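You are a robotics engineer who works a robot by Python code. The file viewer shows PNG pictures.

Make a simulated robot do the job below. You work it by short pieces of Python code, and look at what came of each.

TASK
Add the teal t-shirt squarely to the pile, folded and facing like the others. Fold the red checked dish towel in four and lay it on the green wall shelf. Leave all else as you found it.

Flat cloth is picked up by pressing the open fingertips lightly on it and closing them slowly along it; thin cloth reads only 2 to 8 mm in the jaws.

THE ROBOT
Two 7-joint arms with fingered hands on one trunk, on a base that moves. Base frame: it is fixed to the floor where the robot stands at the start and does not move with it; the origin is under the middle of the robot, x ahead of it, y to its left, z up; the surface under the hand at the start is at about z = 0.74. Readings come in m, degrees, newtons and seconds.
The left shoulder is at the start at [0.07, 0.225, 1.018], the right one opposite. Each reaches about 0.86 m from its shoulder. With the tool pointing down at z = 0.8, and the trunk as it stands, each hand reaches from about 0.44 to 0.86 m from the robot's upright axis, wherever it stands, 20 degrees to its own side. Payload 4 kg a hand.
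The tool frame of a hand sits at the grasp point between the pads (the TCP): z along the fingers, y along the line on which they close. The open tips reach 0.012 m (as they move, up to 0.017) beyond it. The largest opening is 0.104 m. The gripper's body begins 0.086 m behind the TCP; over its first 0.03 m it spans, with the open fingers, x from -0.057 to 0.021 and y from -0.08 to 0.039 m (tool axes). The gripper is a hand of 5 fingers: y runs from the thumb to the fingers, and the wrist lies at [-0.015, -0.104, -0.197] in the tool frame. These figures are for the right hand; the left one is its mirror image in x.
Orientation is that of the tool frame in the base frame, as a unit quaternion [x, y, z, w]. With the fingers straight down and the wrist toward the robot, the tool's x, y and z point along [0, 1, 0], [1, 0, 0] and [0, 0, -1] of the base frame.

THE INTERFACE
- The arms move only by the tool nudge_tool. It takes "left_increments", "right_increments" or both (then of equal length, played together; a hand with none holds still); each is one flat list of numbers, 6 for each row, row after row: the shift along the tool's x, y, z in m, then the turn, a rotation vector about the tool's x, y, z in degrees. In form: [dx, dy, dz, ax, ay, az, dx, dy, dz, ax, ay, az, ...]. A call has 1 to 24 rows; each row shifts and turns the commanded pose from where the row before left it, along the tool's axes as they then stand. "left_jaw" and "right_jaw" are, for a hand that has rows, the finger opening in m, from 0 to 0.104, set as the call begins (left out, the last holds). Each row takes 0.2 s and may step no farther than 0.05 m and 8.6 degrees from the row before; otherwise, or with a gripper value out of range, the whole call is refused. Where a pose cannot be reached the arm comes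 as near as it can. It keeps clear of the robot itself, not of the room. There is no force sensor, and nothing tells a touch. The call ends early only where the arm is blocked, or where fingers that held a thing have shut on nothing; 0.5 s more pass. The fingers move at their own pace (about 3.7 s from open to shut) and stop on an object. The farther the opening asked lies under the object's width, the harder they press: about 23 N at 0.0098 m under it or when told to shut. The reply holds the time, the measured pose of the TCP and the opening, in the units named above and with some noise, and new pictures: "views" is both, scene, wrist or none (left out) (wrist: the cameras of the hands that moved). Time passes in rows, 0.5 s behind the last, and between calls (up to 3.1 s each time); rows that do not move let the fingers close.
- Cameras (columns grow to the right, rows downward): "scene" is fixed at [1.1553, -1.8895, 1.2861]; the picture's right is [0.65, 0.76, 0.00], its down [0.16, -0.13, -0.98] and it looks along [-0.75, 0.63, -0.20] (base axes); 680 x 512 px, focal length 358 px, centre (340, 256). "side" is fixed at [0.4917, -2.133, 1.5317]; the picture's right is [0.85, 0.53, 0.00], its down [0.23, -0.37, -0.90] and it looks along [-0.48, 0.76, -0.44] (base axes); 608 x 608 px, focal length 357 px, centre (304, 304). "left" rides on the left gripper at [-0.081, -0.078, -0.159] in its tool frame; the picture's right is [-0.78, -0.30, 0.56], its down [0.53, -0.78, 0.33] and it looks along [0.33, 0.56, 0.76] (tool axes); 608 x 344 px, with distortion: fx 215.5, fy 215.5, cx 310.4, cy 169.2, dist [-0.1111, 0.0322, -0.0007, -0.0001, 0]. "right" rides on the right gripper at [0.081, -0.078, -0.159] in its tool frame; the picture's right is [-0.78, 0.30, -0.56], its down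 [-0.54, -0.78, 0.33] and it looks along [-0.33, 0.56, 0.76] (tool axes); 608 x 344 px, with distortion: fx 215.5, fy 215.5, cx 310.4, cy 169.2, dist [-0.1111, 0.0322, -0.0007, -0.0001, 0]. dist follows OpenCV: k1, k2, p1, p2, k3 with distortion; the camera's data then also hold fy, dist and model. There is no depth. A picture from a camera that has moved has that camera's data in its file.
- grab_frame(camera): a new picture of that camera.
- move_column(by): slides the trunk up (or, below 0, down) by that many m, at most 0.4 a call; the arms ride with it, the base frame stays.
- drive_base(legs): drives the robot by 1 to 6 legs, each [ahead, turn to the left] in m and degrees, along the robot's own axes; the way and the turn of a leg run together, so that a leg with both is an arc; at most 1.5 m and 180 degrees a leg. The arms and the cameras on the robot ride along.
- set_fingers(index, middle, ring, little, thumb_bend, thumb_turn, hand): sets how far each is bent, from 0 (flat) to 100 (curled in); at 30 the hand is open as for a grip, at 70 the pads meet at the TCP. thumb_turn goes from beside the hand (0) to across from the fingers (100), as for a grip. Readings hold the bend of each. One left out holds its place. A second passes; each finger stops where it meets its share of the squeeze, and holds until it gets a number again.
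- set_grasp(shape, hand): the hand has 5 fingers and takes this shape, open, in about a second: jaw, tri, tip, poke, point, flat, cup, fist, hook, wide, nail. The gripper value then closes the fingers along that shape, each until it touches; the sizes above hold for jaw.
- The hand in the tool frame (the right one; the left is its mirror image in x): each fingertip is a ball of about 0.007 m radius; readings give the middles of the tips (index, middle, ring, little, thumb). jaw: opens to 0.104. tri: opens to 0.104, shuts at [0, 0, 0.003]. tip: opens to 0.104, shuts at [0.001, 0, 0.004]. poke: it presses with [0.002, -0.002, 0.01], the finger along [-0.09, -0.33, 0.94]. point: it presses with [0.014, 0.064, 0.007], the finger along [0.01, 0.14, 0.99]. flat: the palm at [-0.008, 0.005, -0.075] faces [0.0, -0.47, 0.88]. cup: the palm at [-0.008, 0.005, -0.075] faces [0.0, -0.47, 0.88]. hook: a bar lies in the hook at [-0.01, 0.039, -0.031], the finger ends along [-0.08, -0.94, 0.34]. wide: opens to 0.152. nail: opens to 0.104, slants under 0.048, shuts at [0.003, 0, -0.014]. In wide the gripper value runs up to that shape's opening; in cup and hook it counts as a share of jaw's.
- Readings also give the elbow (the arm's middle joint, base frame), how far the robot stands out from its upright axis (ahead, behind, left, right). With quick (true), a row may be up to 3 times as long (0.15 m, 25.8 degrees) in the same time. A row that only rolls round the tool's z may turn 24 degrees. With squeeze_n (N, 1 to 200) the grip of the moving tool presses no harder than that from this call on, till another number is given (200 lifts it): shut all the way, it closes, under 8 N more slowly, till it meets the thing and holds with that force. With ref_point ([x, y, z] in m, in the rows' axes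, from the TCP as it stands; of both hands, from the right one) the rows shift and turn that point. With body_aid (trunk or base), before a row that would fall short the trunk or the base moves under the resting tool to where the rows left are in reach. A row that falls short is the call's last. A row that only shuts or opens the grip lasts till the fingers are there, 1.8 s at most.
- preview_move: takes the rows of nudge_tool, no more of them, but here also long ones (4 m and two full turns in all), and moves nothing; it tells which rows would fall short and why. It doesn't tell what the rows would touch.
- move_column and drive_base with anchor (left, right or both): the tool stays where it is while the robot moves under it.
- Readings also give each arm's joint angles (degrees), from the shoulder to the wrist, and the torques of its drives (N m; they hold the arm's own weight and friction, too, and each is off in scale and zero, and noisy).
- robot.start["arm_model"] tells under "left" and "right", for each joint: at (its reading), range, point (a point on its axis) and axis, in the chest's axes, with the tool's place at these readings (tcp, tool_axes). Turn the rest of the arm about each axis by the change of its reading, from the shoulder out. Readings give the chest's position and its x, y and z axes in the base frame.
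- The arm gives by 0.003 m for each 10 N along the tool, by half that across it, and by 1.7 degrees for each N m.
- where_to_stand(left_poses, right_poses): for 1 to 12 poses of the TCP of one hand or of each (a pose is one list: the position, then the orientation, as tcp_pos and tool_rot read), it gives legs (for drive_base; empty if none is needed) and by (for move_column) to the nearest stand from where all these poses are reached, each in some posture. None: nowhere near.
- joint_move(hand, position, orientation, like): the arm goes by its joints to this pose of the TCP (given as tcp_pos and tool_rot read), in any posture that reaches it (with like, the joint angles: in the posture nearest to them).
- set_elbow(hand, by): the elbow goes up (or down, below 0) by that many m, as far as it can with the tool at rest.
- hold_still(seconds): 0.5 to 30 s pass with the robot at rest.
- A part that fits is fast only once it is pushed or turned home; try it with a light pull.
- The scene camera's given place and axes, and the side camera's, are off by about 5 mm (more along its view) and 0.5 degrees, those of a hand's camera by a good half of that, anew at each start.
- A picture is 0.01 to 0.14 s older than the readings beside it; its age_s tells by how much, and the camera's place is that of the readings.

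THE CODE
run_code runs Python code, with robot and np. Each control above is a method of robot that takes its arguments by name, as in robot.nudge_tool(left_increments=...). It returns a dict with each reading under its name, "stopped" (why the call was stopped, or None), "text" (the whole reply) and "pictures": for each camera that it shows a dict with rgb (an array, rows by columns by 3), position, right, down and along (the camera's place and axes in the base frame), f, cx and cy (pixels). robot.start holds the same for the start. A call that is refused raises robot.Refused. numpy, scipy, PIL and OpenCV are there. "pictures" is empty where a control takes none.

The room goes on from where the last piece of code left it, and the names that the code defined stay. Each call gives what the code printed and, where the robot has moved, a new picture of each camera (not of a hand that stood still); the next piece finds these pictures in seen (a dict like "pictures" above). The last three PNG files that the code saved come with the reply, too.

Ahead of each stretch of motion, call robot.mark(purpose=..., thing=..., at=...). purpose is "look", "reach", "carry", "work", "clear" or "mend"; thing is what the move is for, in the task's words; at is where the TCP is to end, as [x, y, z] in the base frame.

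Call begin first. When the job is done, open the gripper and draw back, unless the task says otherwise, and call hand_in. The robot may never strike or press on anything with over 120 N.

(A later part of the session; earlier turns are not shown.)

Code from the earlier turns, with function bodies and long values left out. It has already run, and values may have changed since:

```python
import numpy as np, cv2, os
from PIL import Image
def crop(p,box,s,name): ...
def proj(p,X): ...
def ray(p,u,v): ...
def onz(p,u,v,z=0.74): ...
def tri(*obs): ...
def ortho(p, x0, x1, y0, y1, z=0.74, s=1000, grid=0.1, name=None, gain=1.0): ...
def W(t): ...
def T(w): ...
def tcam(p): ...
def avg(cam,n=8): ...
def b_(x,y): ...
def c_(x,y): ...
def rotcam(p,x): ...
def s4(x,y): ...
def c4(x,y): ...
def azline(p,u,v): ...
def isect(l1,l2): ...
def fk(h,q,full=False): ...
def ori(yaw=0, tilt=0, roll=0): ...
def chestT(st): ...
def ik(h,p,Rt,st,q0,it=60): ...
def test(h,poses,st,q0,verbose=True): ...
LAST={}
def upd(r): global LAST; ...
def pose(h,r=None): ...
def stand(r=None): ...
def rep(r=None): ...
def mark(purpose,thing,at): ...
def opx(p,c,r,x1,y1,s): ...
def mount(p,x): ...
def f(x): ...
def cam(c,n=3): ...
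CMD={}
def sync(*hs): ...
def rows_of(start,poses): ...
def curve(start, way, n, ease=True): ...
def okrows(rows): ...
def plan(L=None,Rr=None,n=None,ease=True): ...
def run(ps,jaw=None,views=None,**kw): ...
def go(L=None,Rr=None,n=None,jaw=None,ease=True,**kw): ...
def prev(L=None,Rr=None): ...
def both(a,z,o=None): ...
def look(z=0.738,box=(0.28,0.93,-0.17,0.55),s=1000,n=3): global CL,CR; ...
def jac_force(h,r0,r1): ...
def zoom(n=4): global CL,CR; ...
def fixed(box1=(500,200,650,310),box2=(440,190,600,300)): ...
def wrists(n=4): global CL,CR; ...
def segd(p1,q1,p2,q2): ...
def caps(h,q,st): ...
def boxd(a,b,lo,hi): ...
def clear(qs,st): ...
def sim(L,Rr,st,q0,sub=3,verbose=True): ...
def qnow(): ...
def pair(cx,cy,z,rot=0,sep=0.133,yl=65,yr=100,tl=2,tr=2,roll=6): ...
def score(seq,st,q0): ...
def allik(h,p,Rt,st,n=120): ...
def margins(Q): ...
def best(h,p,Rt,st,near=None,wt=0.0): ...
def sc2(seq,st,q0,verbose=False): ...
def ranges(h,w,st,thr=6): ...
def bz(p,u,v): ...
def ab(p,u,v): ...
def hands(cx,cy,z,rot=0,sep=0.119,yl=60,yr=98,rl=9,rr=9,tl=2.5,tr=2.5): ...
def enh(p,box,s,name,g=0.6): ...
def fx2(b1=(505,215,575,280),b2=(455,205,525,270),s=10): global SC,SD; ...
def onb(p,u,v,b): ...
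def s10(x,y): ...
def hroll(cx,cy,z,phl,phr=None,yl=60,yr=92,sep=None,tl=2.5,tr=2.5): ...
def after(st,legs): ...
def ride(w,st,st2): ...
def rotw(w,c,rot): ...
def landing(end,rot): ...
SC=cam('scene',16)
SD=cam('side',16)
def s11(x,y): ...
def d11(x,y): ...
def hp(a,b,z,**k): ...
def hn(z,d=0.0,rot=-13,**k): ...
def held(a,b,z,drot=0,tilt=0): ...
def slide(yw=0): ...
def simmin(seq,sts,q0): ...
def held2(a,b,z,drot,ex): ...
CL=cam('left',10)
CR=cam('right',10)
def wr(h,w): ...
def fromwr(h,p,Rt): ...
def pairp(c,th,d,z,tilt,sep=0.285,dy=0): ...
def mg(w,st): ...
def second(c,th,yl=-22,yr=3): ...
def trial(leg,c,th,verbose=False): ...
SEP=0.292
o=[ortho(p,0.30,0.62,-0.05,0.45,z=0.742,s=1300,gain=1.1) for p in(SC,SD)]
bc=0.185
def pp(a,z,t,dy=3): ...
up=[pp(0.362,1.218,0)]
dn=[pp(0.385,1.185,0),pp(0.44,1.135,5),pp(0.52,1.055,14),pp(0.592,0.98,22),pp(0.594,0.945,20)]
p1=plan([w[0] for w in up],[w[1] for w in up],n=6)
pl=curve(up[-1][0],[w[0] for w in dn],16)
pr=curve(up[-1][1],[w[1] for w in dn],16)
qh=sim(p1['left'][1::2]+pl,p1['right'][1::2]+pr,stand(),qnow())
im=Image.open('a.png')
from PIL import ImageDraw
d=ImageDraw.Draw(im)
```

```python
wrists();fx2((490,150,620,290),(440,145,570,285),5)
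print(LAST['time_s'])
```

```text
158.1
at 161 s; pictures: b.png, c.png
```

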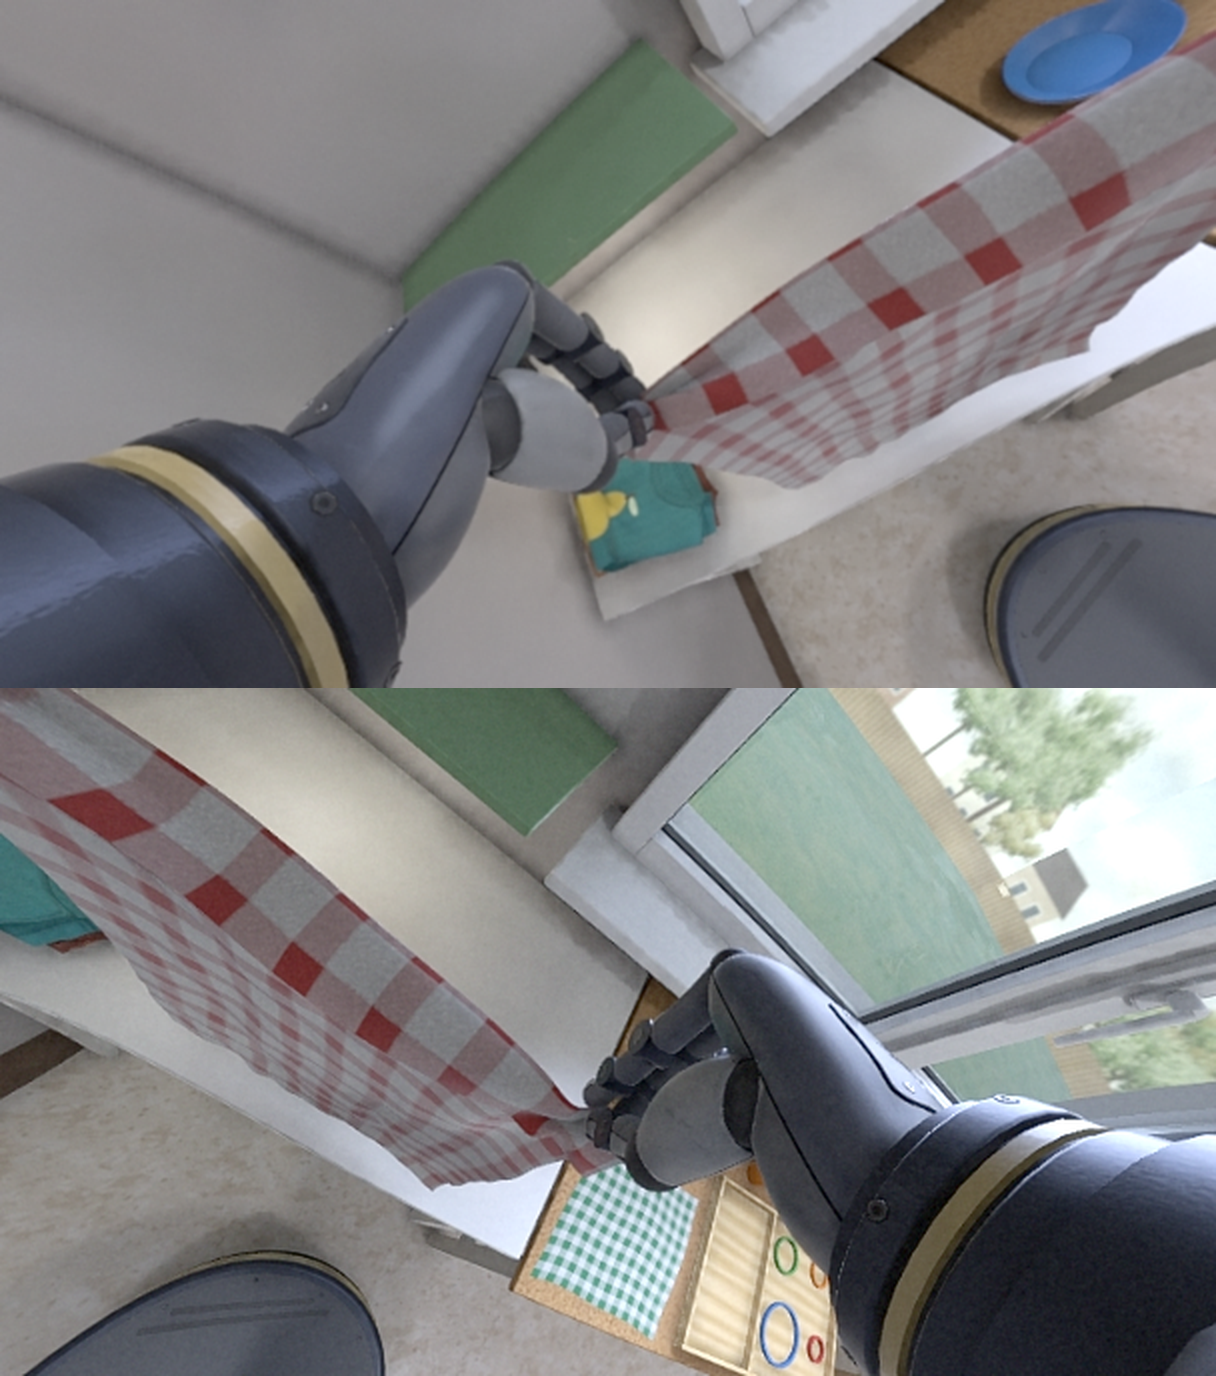

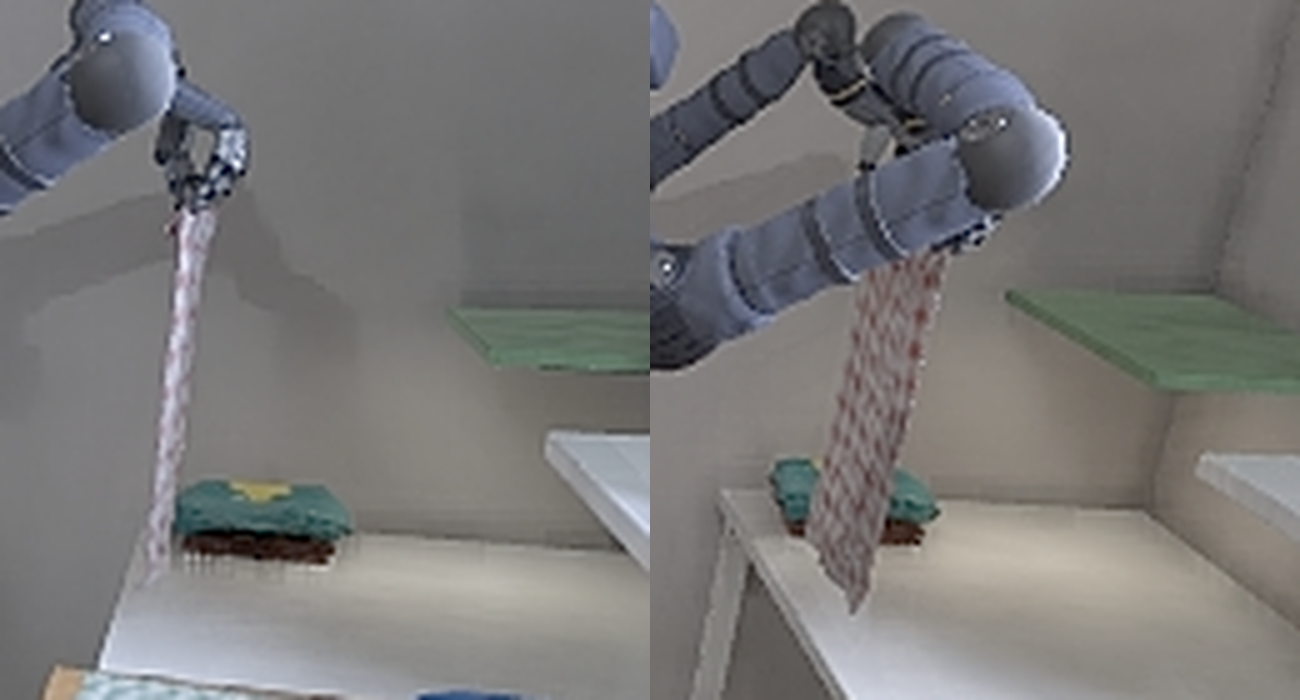

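```python
print(tri((CL,1088/2,350/2),(CR,432/2,(1190-688)/2)))
print(tri((SD,440+(853-650)/5,145+613/5),(CR,432/2,(1190-688)/2)))
print(tri((CL,792/2,488/2),(SD,440+(806-650)/5,145+545/5)))
print(tri((CL,738/2,130/2),(CR,527/2,(833-688)/2)), tri((CL,640/2,40/2),(CR,617/2,(745-688)/2)))
```

```text
(array([0.3375, 0.0142, 0.7908]), [0.0013, 0.0013])
(array([0.3432, 0.0126, 0.7886]), [0.0041, 0.0041])
(array([0.3702, 0.3621, 0.7635]), [0.0023, 0.0023])
(array([0.6462, 0.1697, 1.0519]), [0.0026, 0.0026]) (array([0.9131, 0.1681, 1.0584]), [0.0008, 0.0008])
at 161 s; pictures: none, as the robot has not moved
```

```python
dn=[pp(0.382,1.178,0),pp(0.44,1.122,5),pp(0.52,1.042,14),pp(0.586,0.972,21),pp(0.589,0.945,19)]
mark('work','red checked dish towel',[.589,.185,.945])
r=go([w[0] for w in dn],[w[1] for w in dn],n=18)
rep();wrists();fx2((490,150,620,290),(440,145,570,285),5)
look(z=0.742,box=(0.30,0.66,-0.05,0.45),s=1300)
```

```text
t 164.7 stopped None stand [-0.105  0.037 23.8    1.169]
left [0.5889 0.3309 0.9451] yaw,roll,tilt [-3.   0.3 19. ] w 0.003 elb [0.13 0.45 1.08] q [72.5, 13.1, -70.3, 62.0, 44.9, -42.9, 27.3] tq [19.04, -0.32, 9.62, 2.15, -0.74, 0.84, 0.22]
right [0.5888 0.0387 0.9447] yaw,roll,tilt [ 3.2  0.  19.3] w 0.0 elb [ 0.35 -0.27  1.2 ] q [100.0, 49.5, -116.2, 106.7, 30.5, -67.9, 99.4] tq [15.98, -0.13, 6.72, -1.57, -0.71, -0.3, 0.07]
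at 166 s; pictures: scene, right, left, side, b.png, c.png, a.png
```

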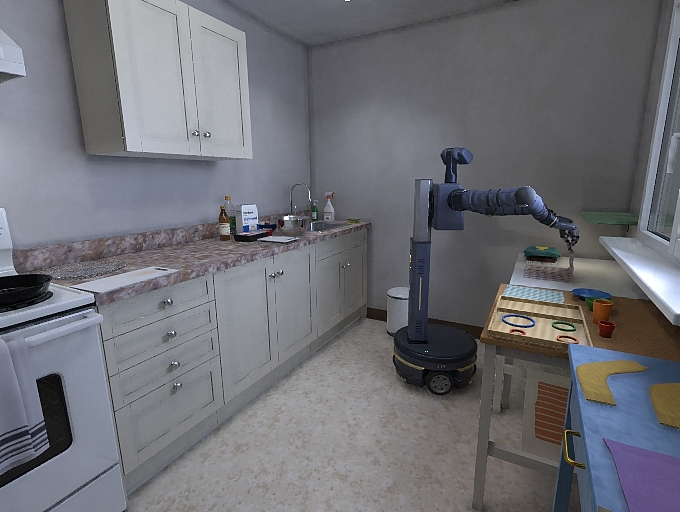

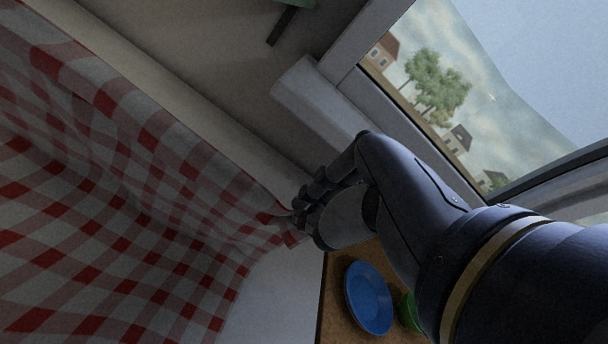

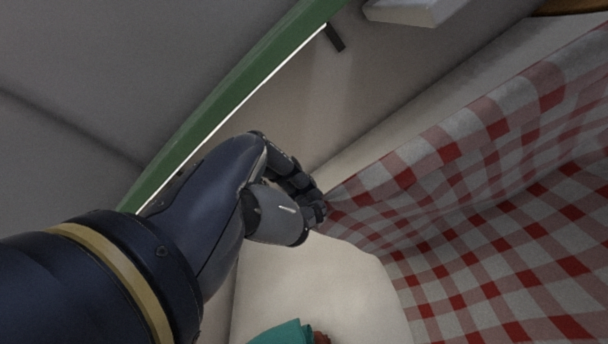

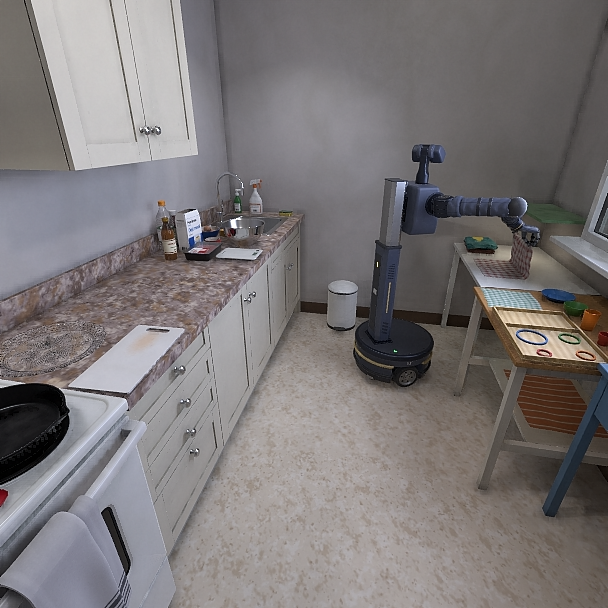

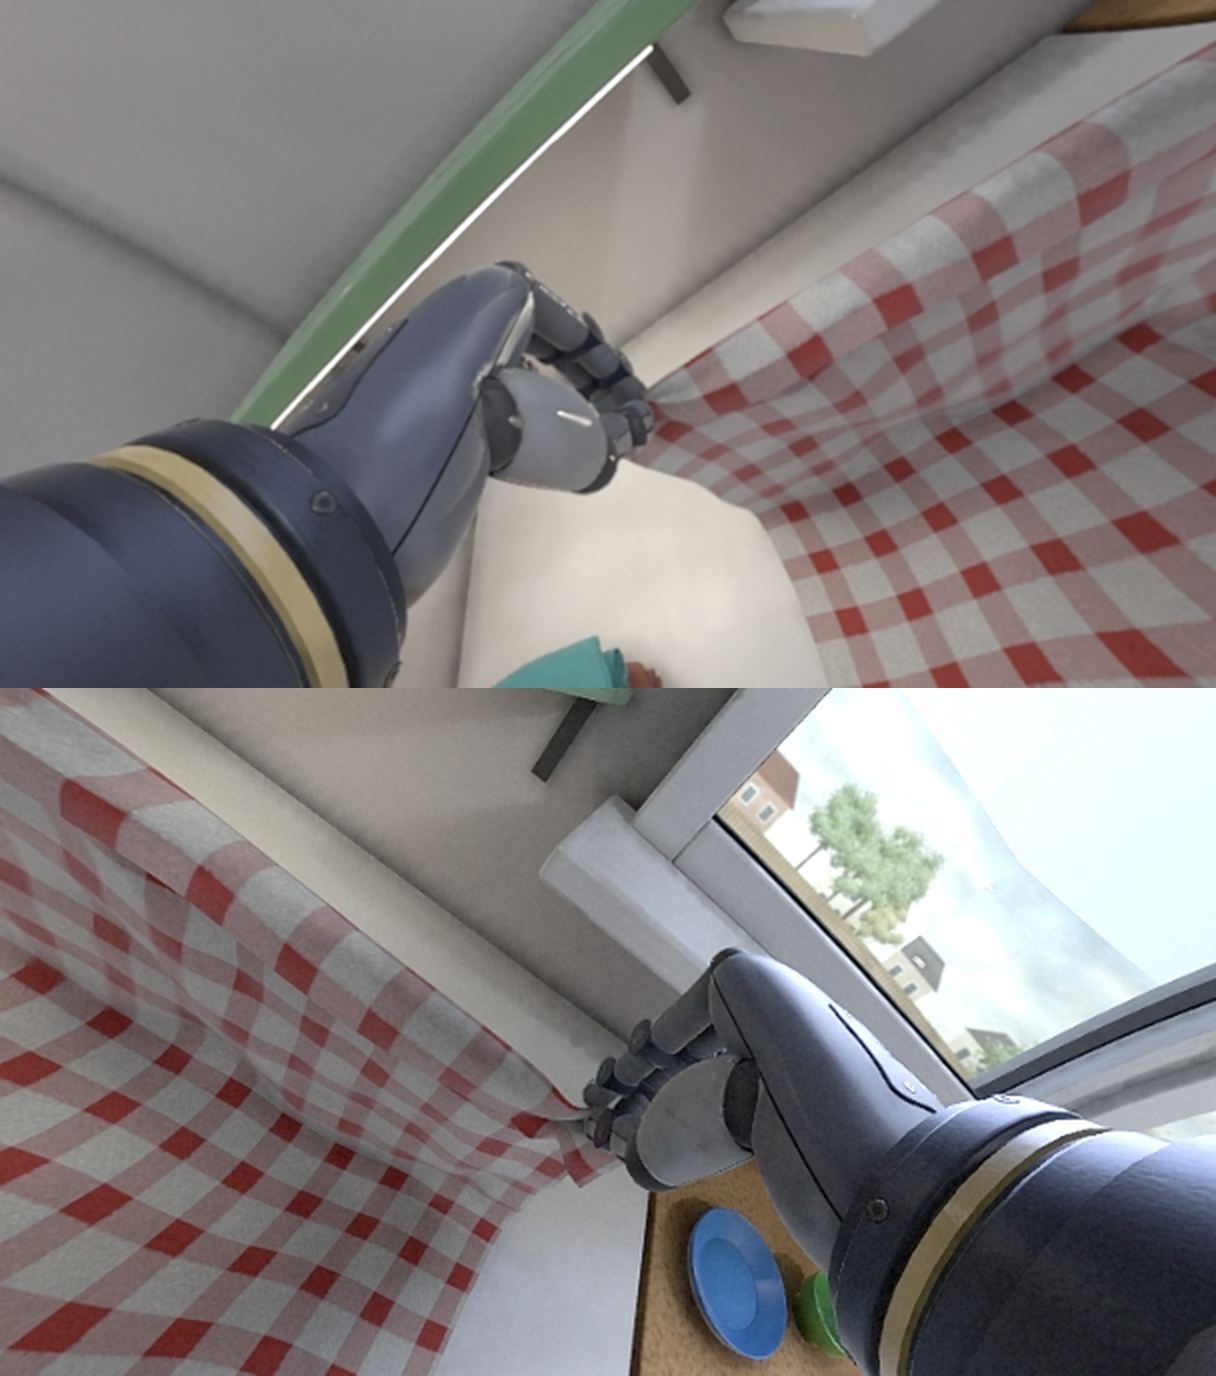

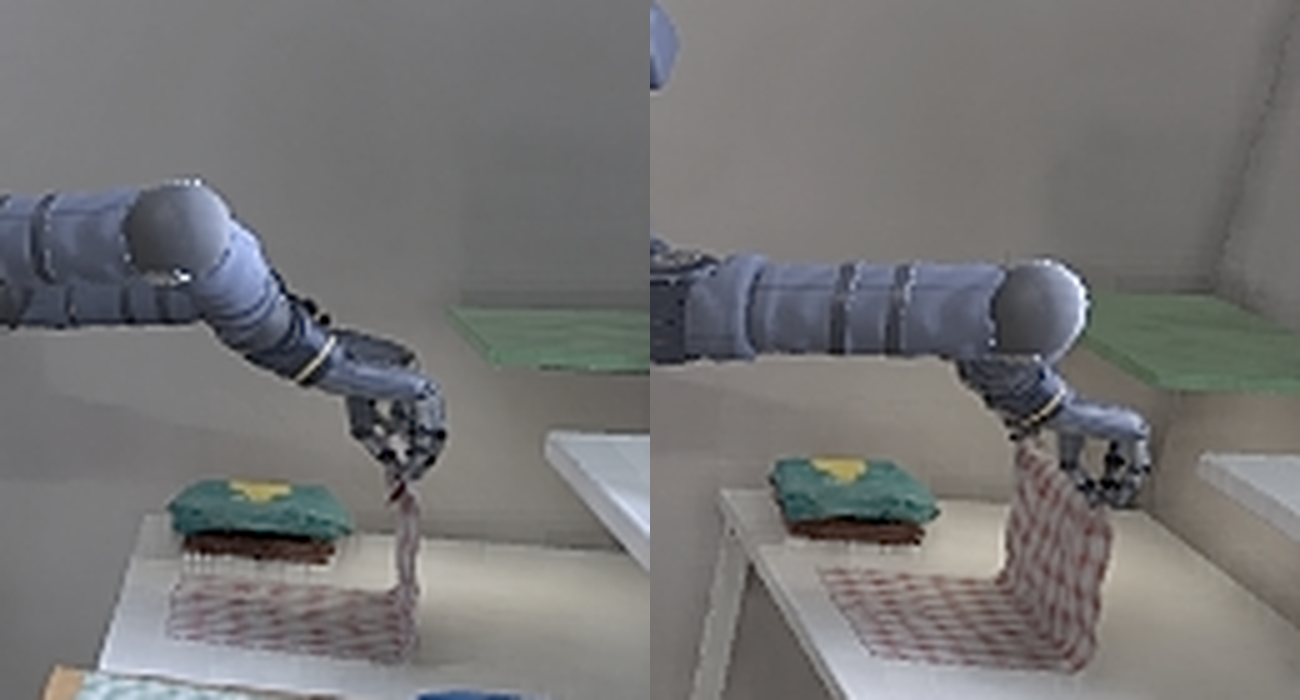

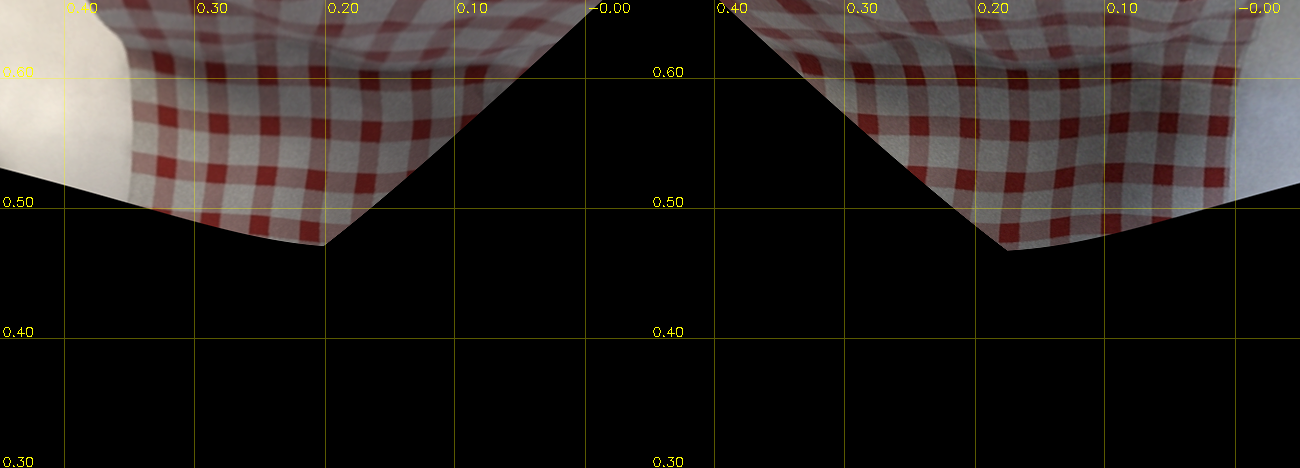

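```python
o=[ortho(p,0.30,0.66,-0.05,0.45,z=0.742,s=1300,gain=1.1) for p in(SC,SD)]
Image.fromarray(np.hstack(o)).save('c.png')
bc=0.178;SEP=0.295
bk=[pp(0.53,0.885,11,2),pp(0.445,0.802,3,1)]
mark('work','red checked dish towel',[.41,.178,.76])
r=go([w[0] for w in bk],[w[1] for w in bk],n=11)
rep();wrists()
look(z=0.742,box=(0.30,0.66,-0.05,0.45),s=1300)
```

```text
t 169.1 stopped None stand [-0.105  0.037 23.8    1.169]
left [0.4442 0.3256 0.8018] yaw,roll,tilt [-1.  -0.1  3. ] w 0.003 elb [0.06 0.49 1.02] q [59.1, 25.9, -75.7, 85.0, 38.3, -54.3, 39.9] tq [15.48, -0.03, 9.92, 2.05, -0.79, 0.71, 0.03]
right [0.4443 0.0301 0.8018] yaw,roll,tilt [1.2 0.2 3. ] w 0.0 elb [ 0.35 -0.26  1.14] q [84.9, 48.1, -118.9, 117.8, 28.7, -74.5, 113.5] tq [13.09, 0.84, 4.92, -0.08, -0.6, -0.5, 0.11]
at 169 s; pictures: scene, right, left, side, c.png, b.png, a.png
```

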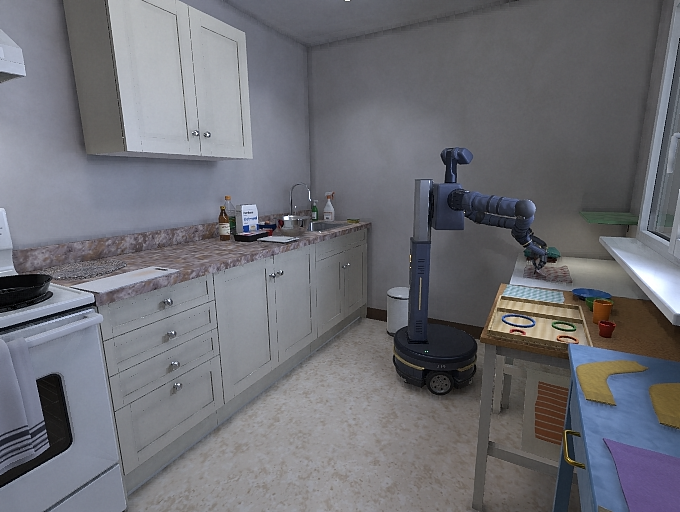

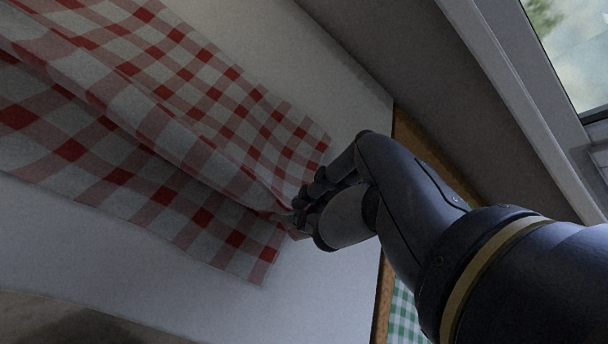

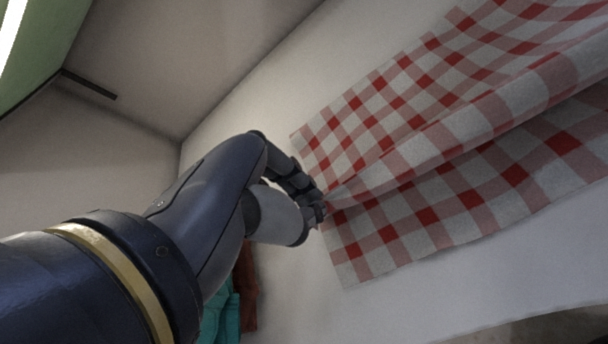

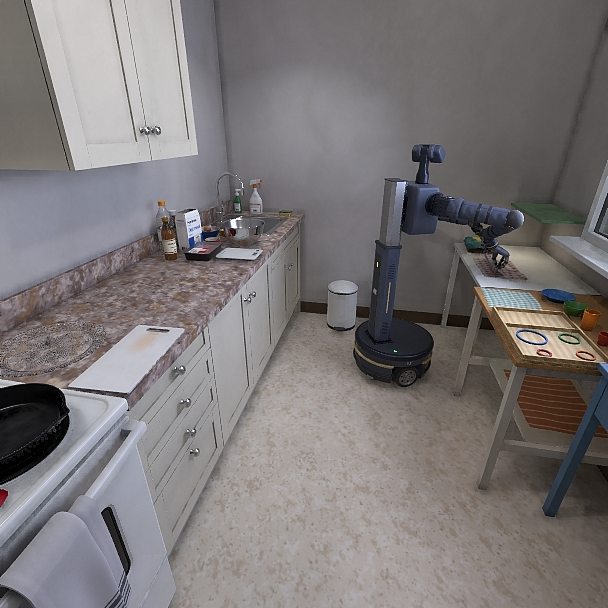

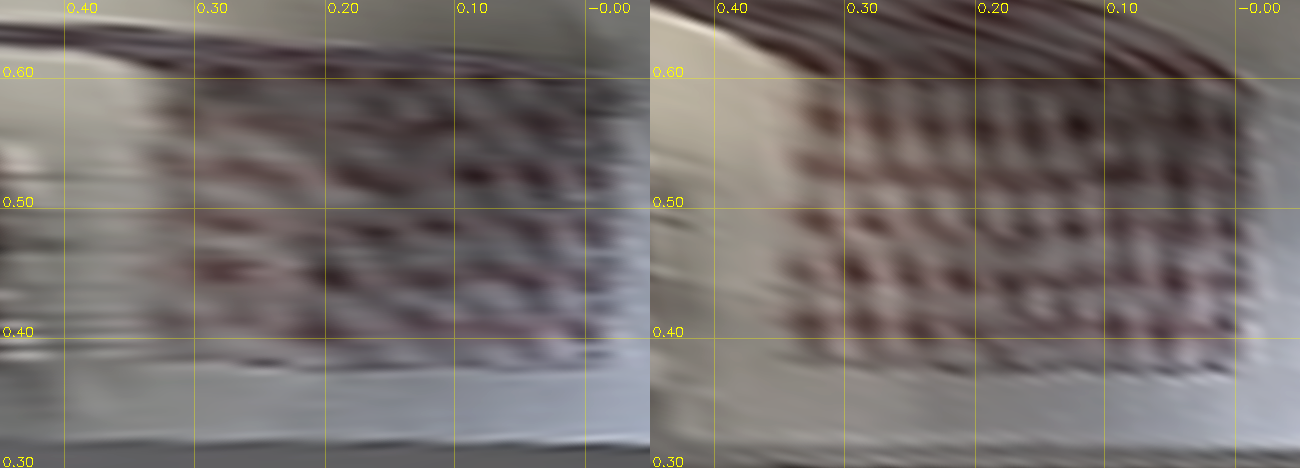

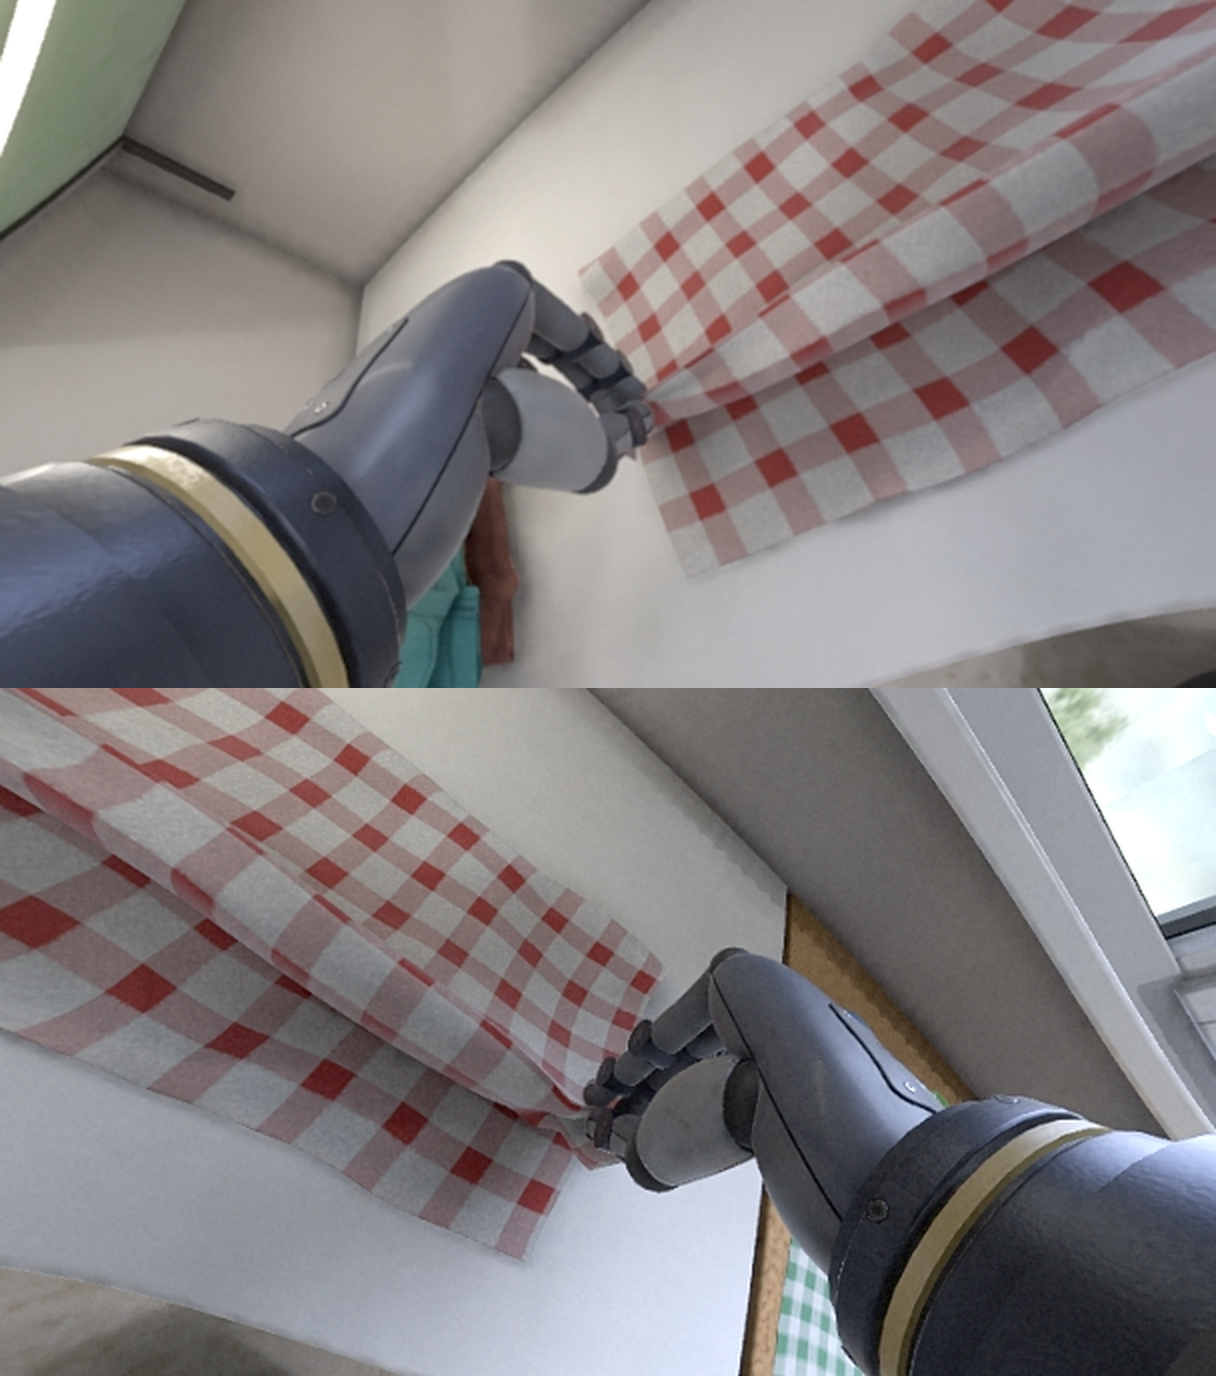

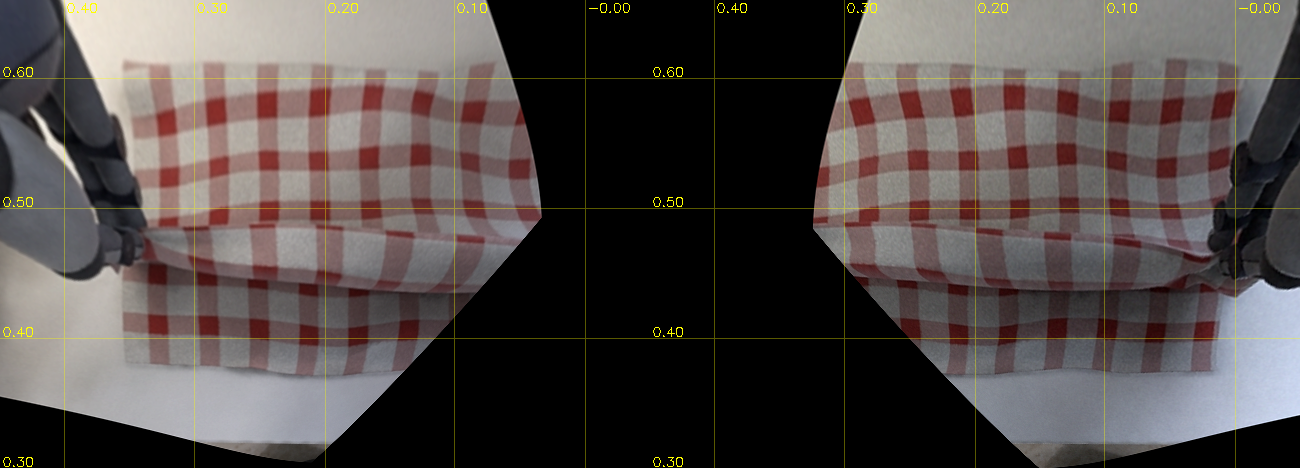

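```python
def pq(a,z,t,da=0.0,sep=0.295,dy=1):
    l,r_=pairp((a,bc),0,0,z,t,sep,dy);return (l[0]+[da,0,0],l[1]),(r_[0]-[da,0,0],r_[1])
bc=0.180
w1=[pq(0.52,0.875,10,.002),pq(0.575,0.93,17,.004),pq(0.579,0.912,16,.005)]
w2=[pq(0.53,0.864,6,.005),pq(0.465,0.805,-10,.004),pq(0.436,0.785,-20,.003,0.291)]
pl=curve(CMD['left'],[w[0] for w in w1],10)+curve(w1[-1][0],[w[0] for w in w2],12)
pr=curve(CMD['right'],[w[1] for w in w1],10)+curve(w1[-1][1],[w[1] for w in w2],12)
print(okrows(rows_of(CMD['left'],pl)),okrows(rows_of(CMD['right'],pr)))
print(simmin(list(zip(pl,pr)),[stand()]*22,qnow()))
_=sim(pl[-1:],pr[-1:],stand(),qnow())
```

```text
True True
(0.0, 27, {})
   l e0.000/0 m37(j2) el[0.12 0.45 1.04] | r e0.000/0 m36(j3) el[ 0.36 -0.26  1.13] |  ((np.float64(0.118), 'lwrist-table'), (np.float64(0.086), 'cam-cam'))
at 169 s; pictures: none, as the robot has not moved
```

```python
mark('mend','red checked dish towel',[.436,.18,.785])
r=run({'left':pl,'right':pr})
rep();wrists()
look(z=0.745,box=(0.30,0.66,-0.05,0.45),s=1300)
```

```text
t 173.9 stopped None stand [-0.105  0.037 23.8    1.169]
left [0.4387 0.3249 0.7847] yaw,roll,tilt [ -0.9   0.1 -19.9] w 0.003 elb [0.12 0.45 1.04] q [65.8, 13.7, -76.9, 62.5, 59.1, -69.5, 24.0] tq [17.23, -0.88, 8.88, 1.82, -0.31, 0.36, 0.12]
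right [0.4332 0.0342 0.7845] yaw,roll,tilt [  1.   -0.  -19.8] w 0.0 elb [ 0.36 -0.25  1.15] q [88.3, 46.3, -117.9, 105.3, 60.8, -61.9, 93.5] tq [14.64, 0.42, 5.82, -0.73, -0.31, -0.17, 0.13]
at 174 s; pictures: scene, right, left, side, b.png, a.png
```

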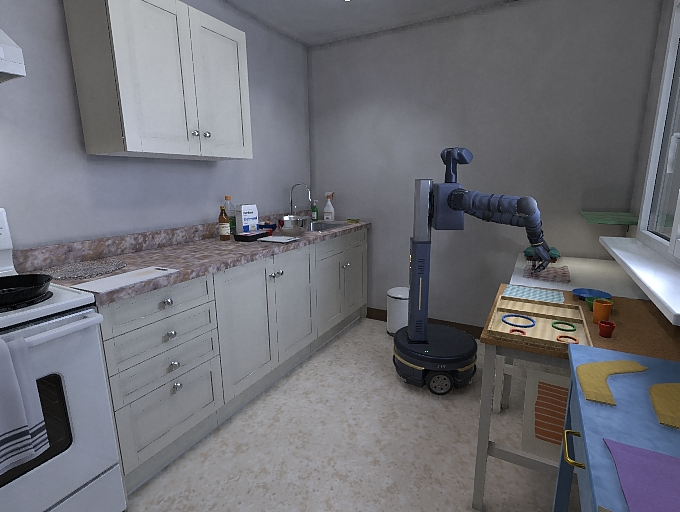

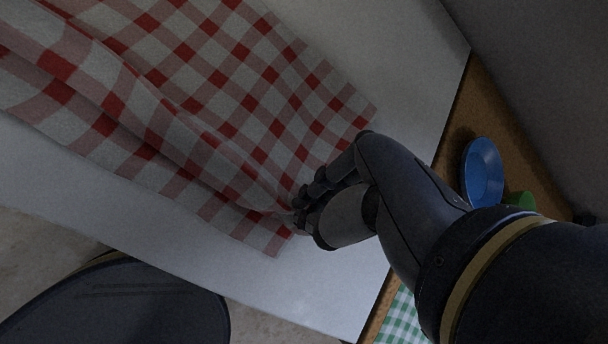

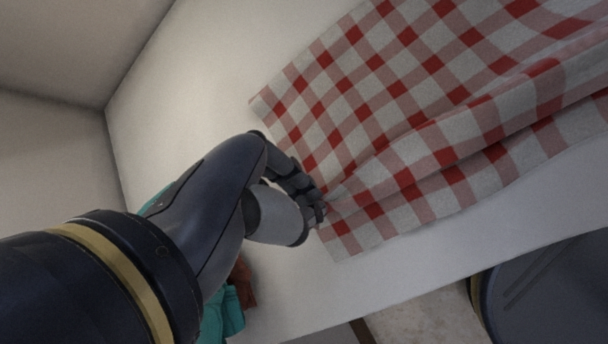

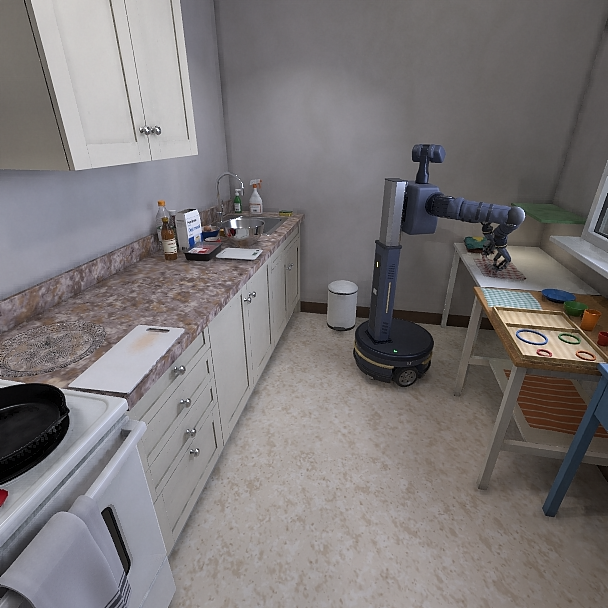

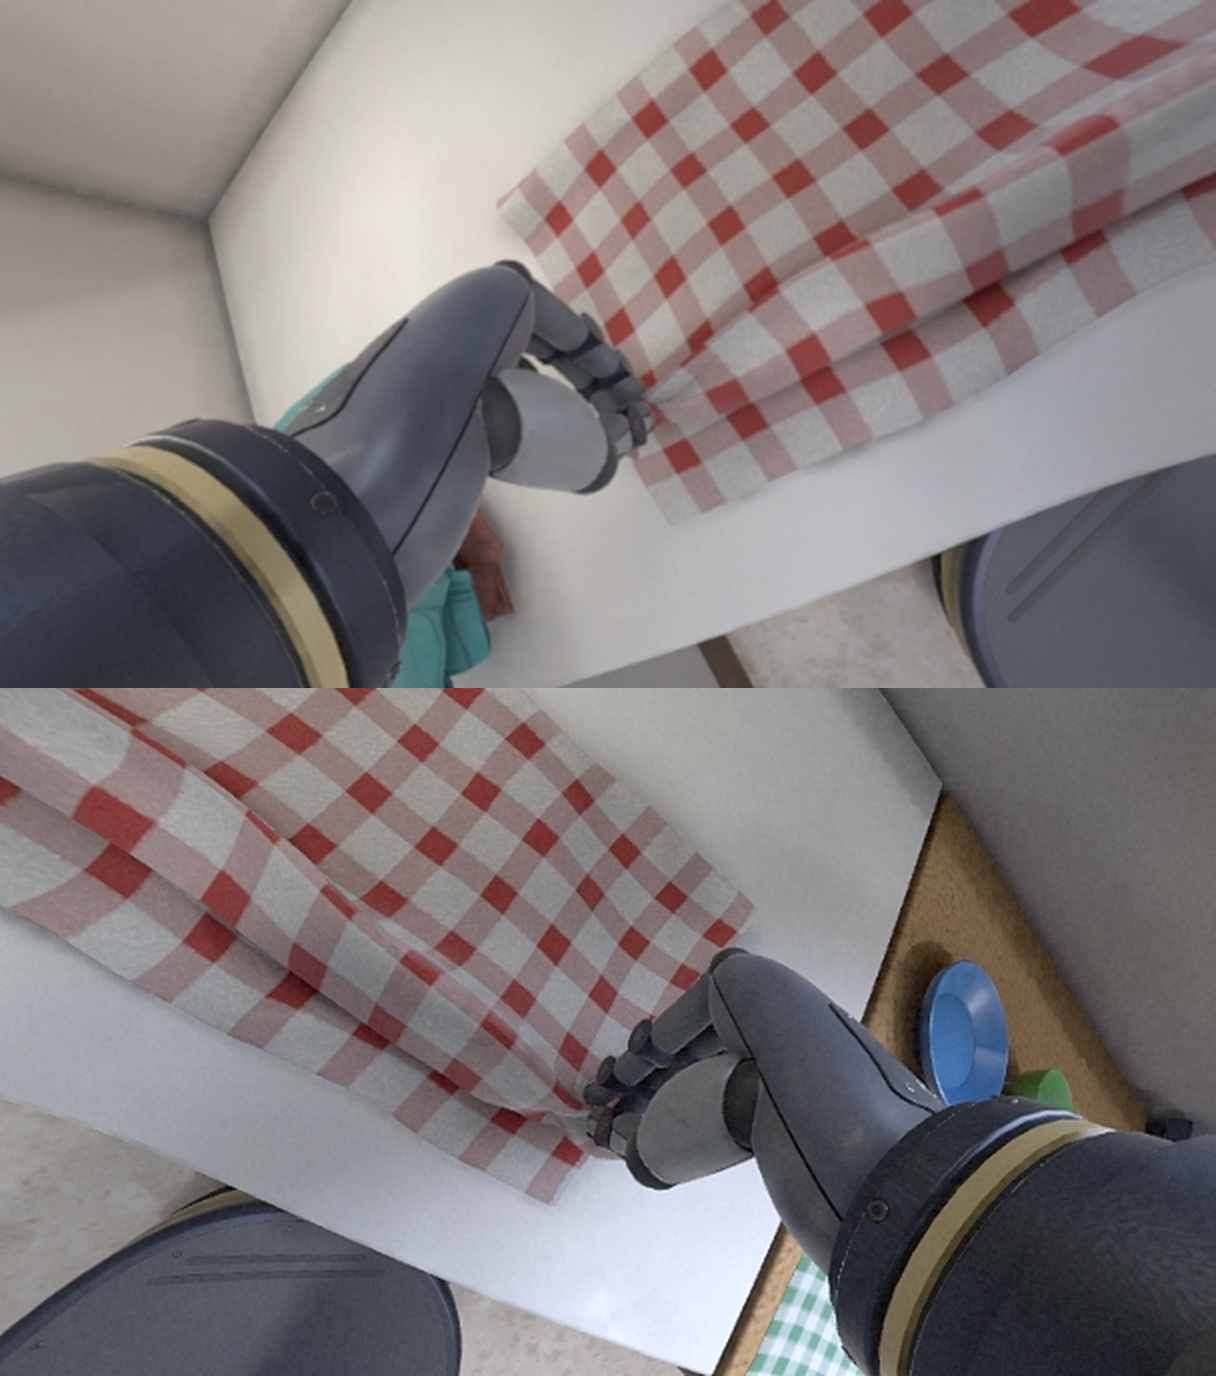

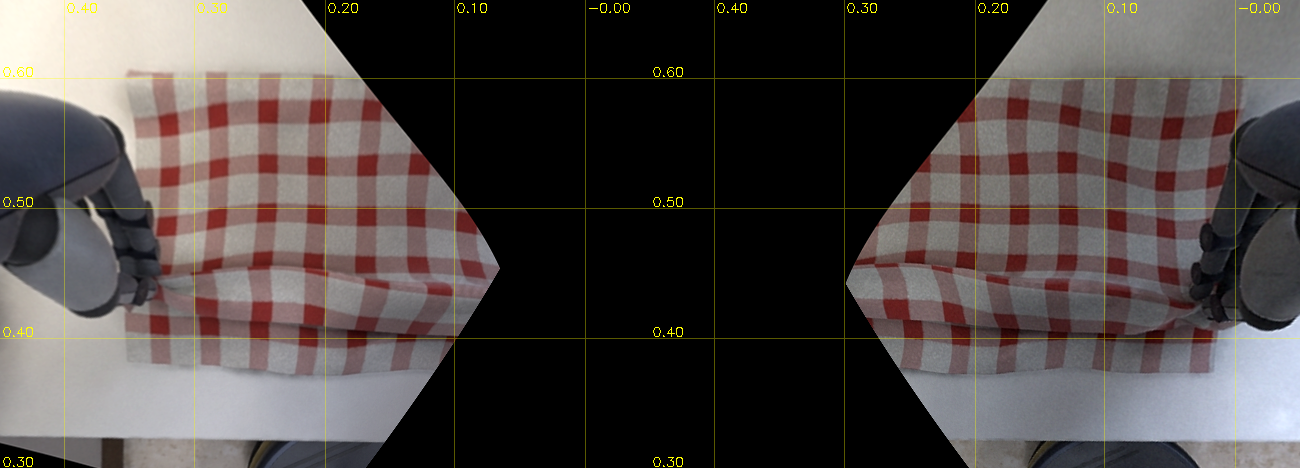

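```python
mark('work','red checked dish towel',[.422,.18,.76])
w=[pq(0.43,0.768,-18,.002,0.293),pq(0.423,0.760,-12,.002,0.295)]
r=go([x[0] for x in w],[x[1] for x in w],n=4)
mark('clear','red checked dish towel',[.42,.18,.82])
w=[pq(0.413,0.764,-7,.002,0.295)]
r=go([x[0] for x in w],[x[1] for x in w],n=6,jaw=0.04)
w=[pq(0.413,0.785,-4,.002,0.295),pq(0.42,0.83,-2,0,0.285)]
r=go([x[0] for x in w],[x[1] for x in w],n=5)
rep();wrists()
look(z=0.745,box=(0.30,0.66,-0.05,0.45),s=1300)
```

```text
t 178.2 stopped None stand [-0.105  0.037 23.8    1.169]
left [0.4197 0.3224 0.8301] yaw,roll,tilt [-0.8  0.3 -2. ] w 0.04 elb [0.06 0.5  1.03] q [62.6, 27.7, -75.7, 90.4, 44.0, -63.0, 40.1] tq [15.74, 0.0, 10.61, 2.06, -0.63, 0.64, 0.08]
right [0.42   0.0361 0.8303] yaw,roll,tilt [ 1.   0.2 -2.1] w 0.0385 elb [ 0.36 -0.26  1.16] q [89.7, 48.4, -117.7, 121.9, 38.6, -76.1, 111.2] tq [13.49, 0.03, 5.66, -0.83, -0.55, -0.23, 0.07]
at 178 s; pictures: scene, right, left, side, b.png, a.png
```

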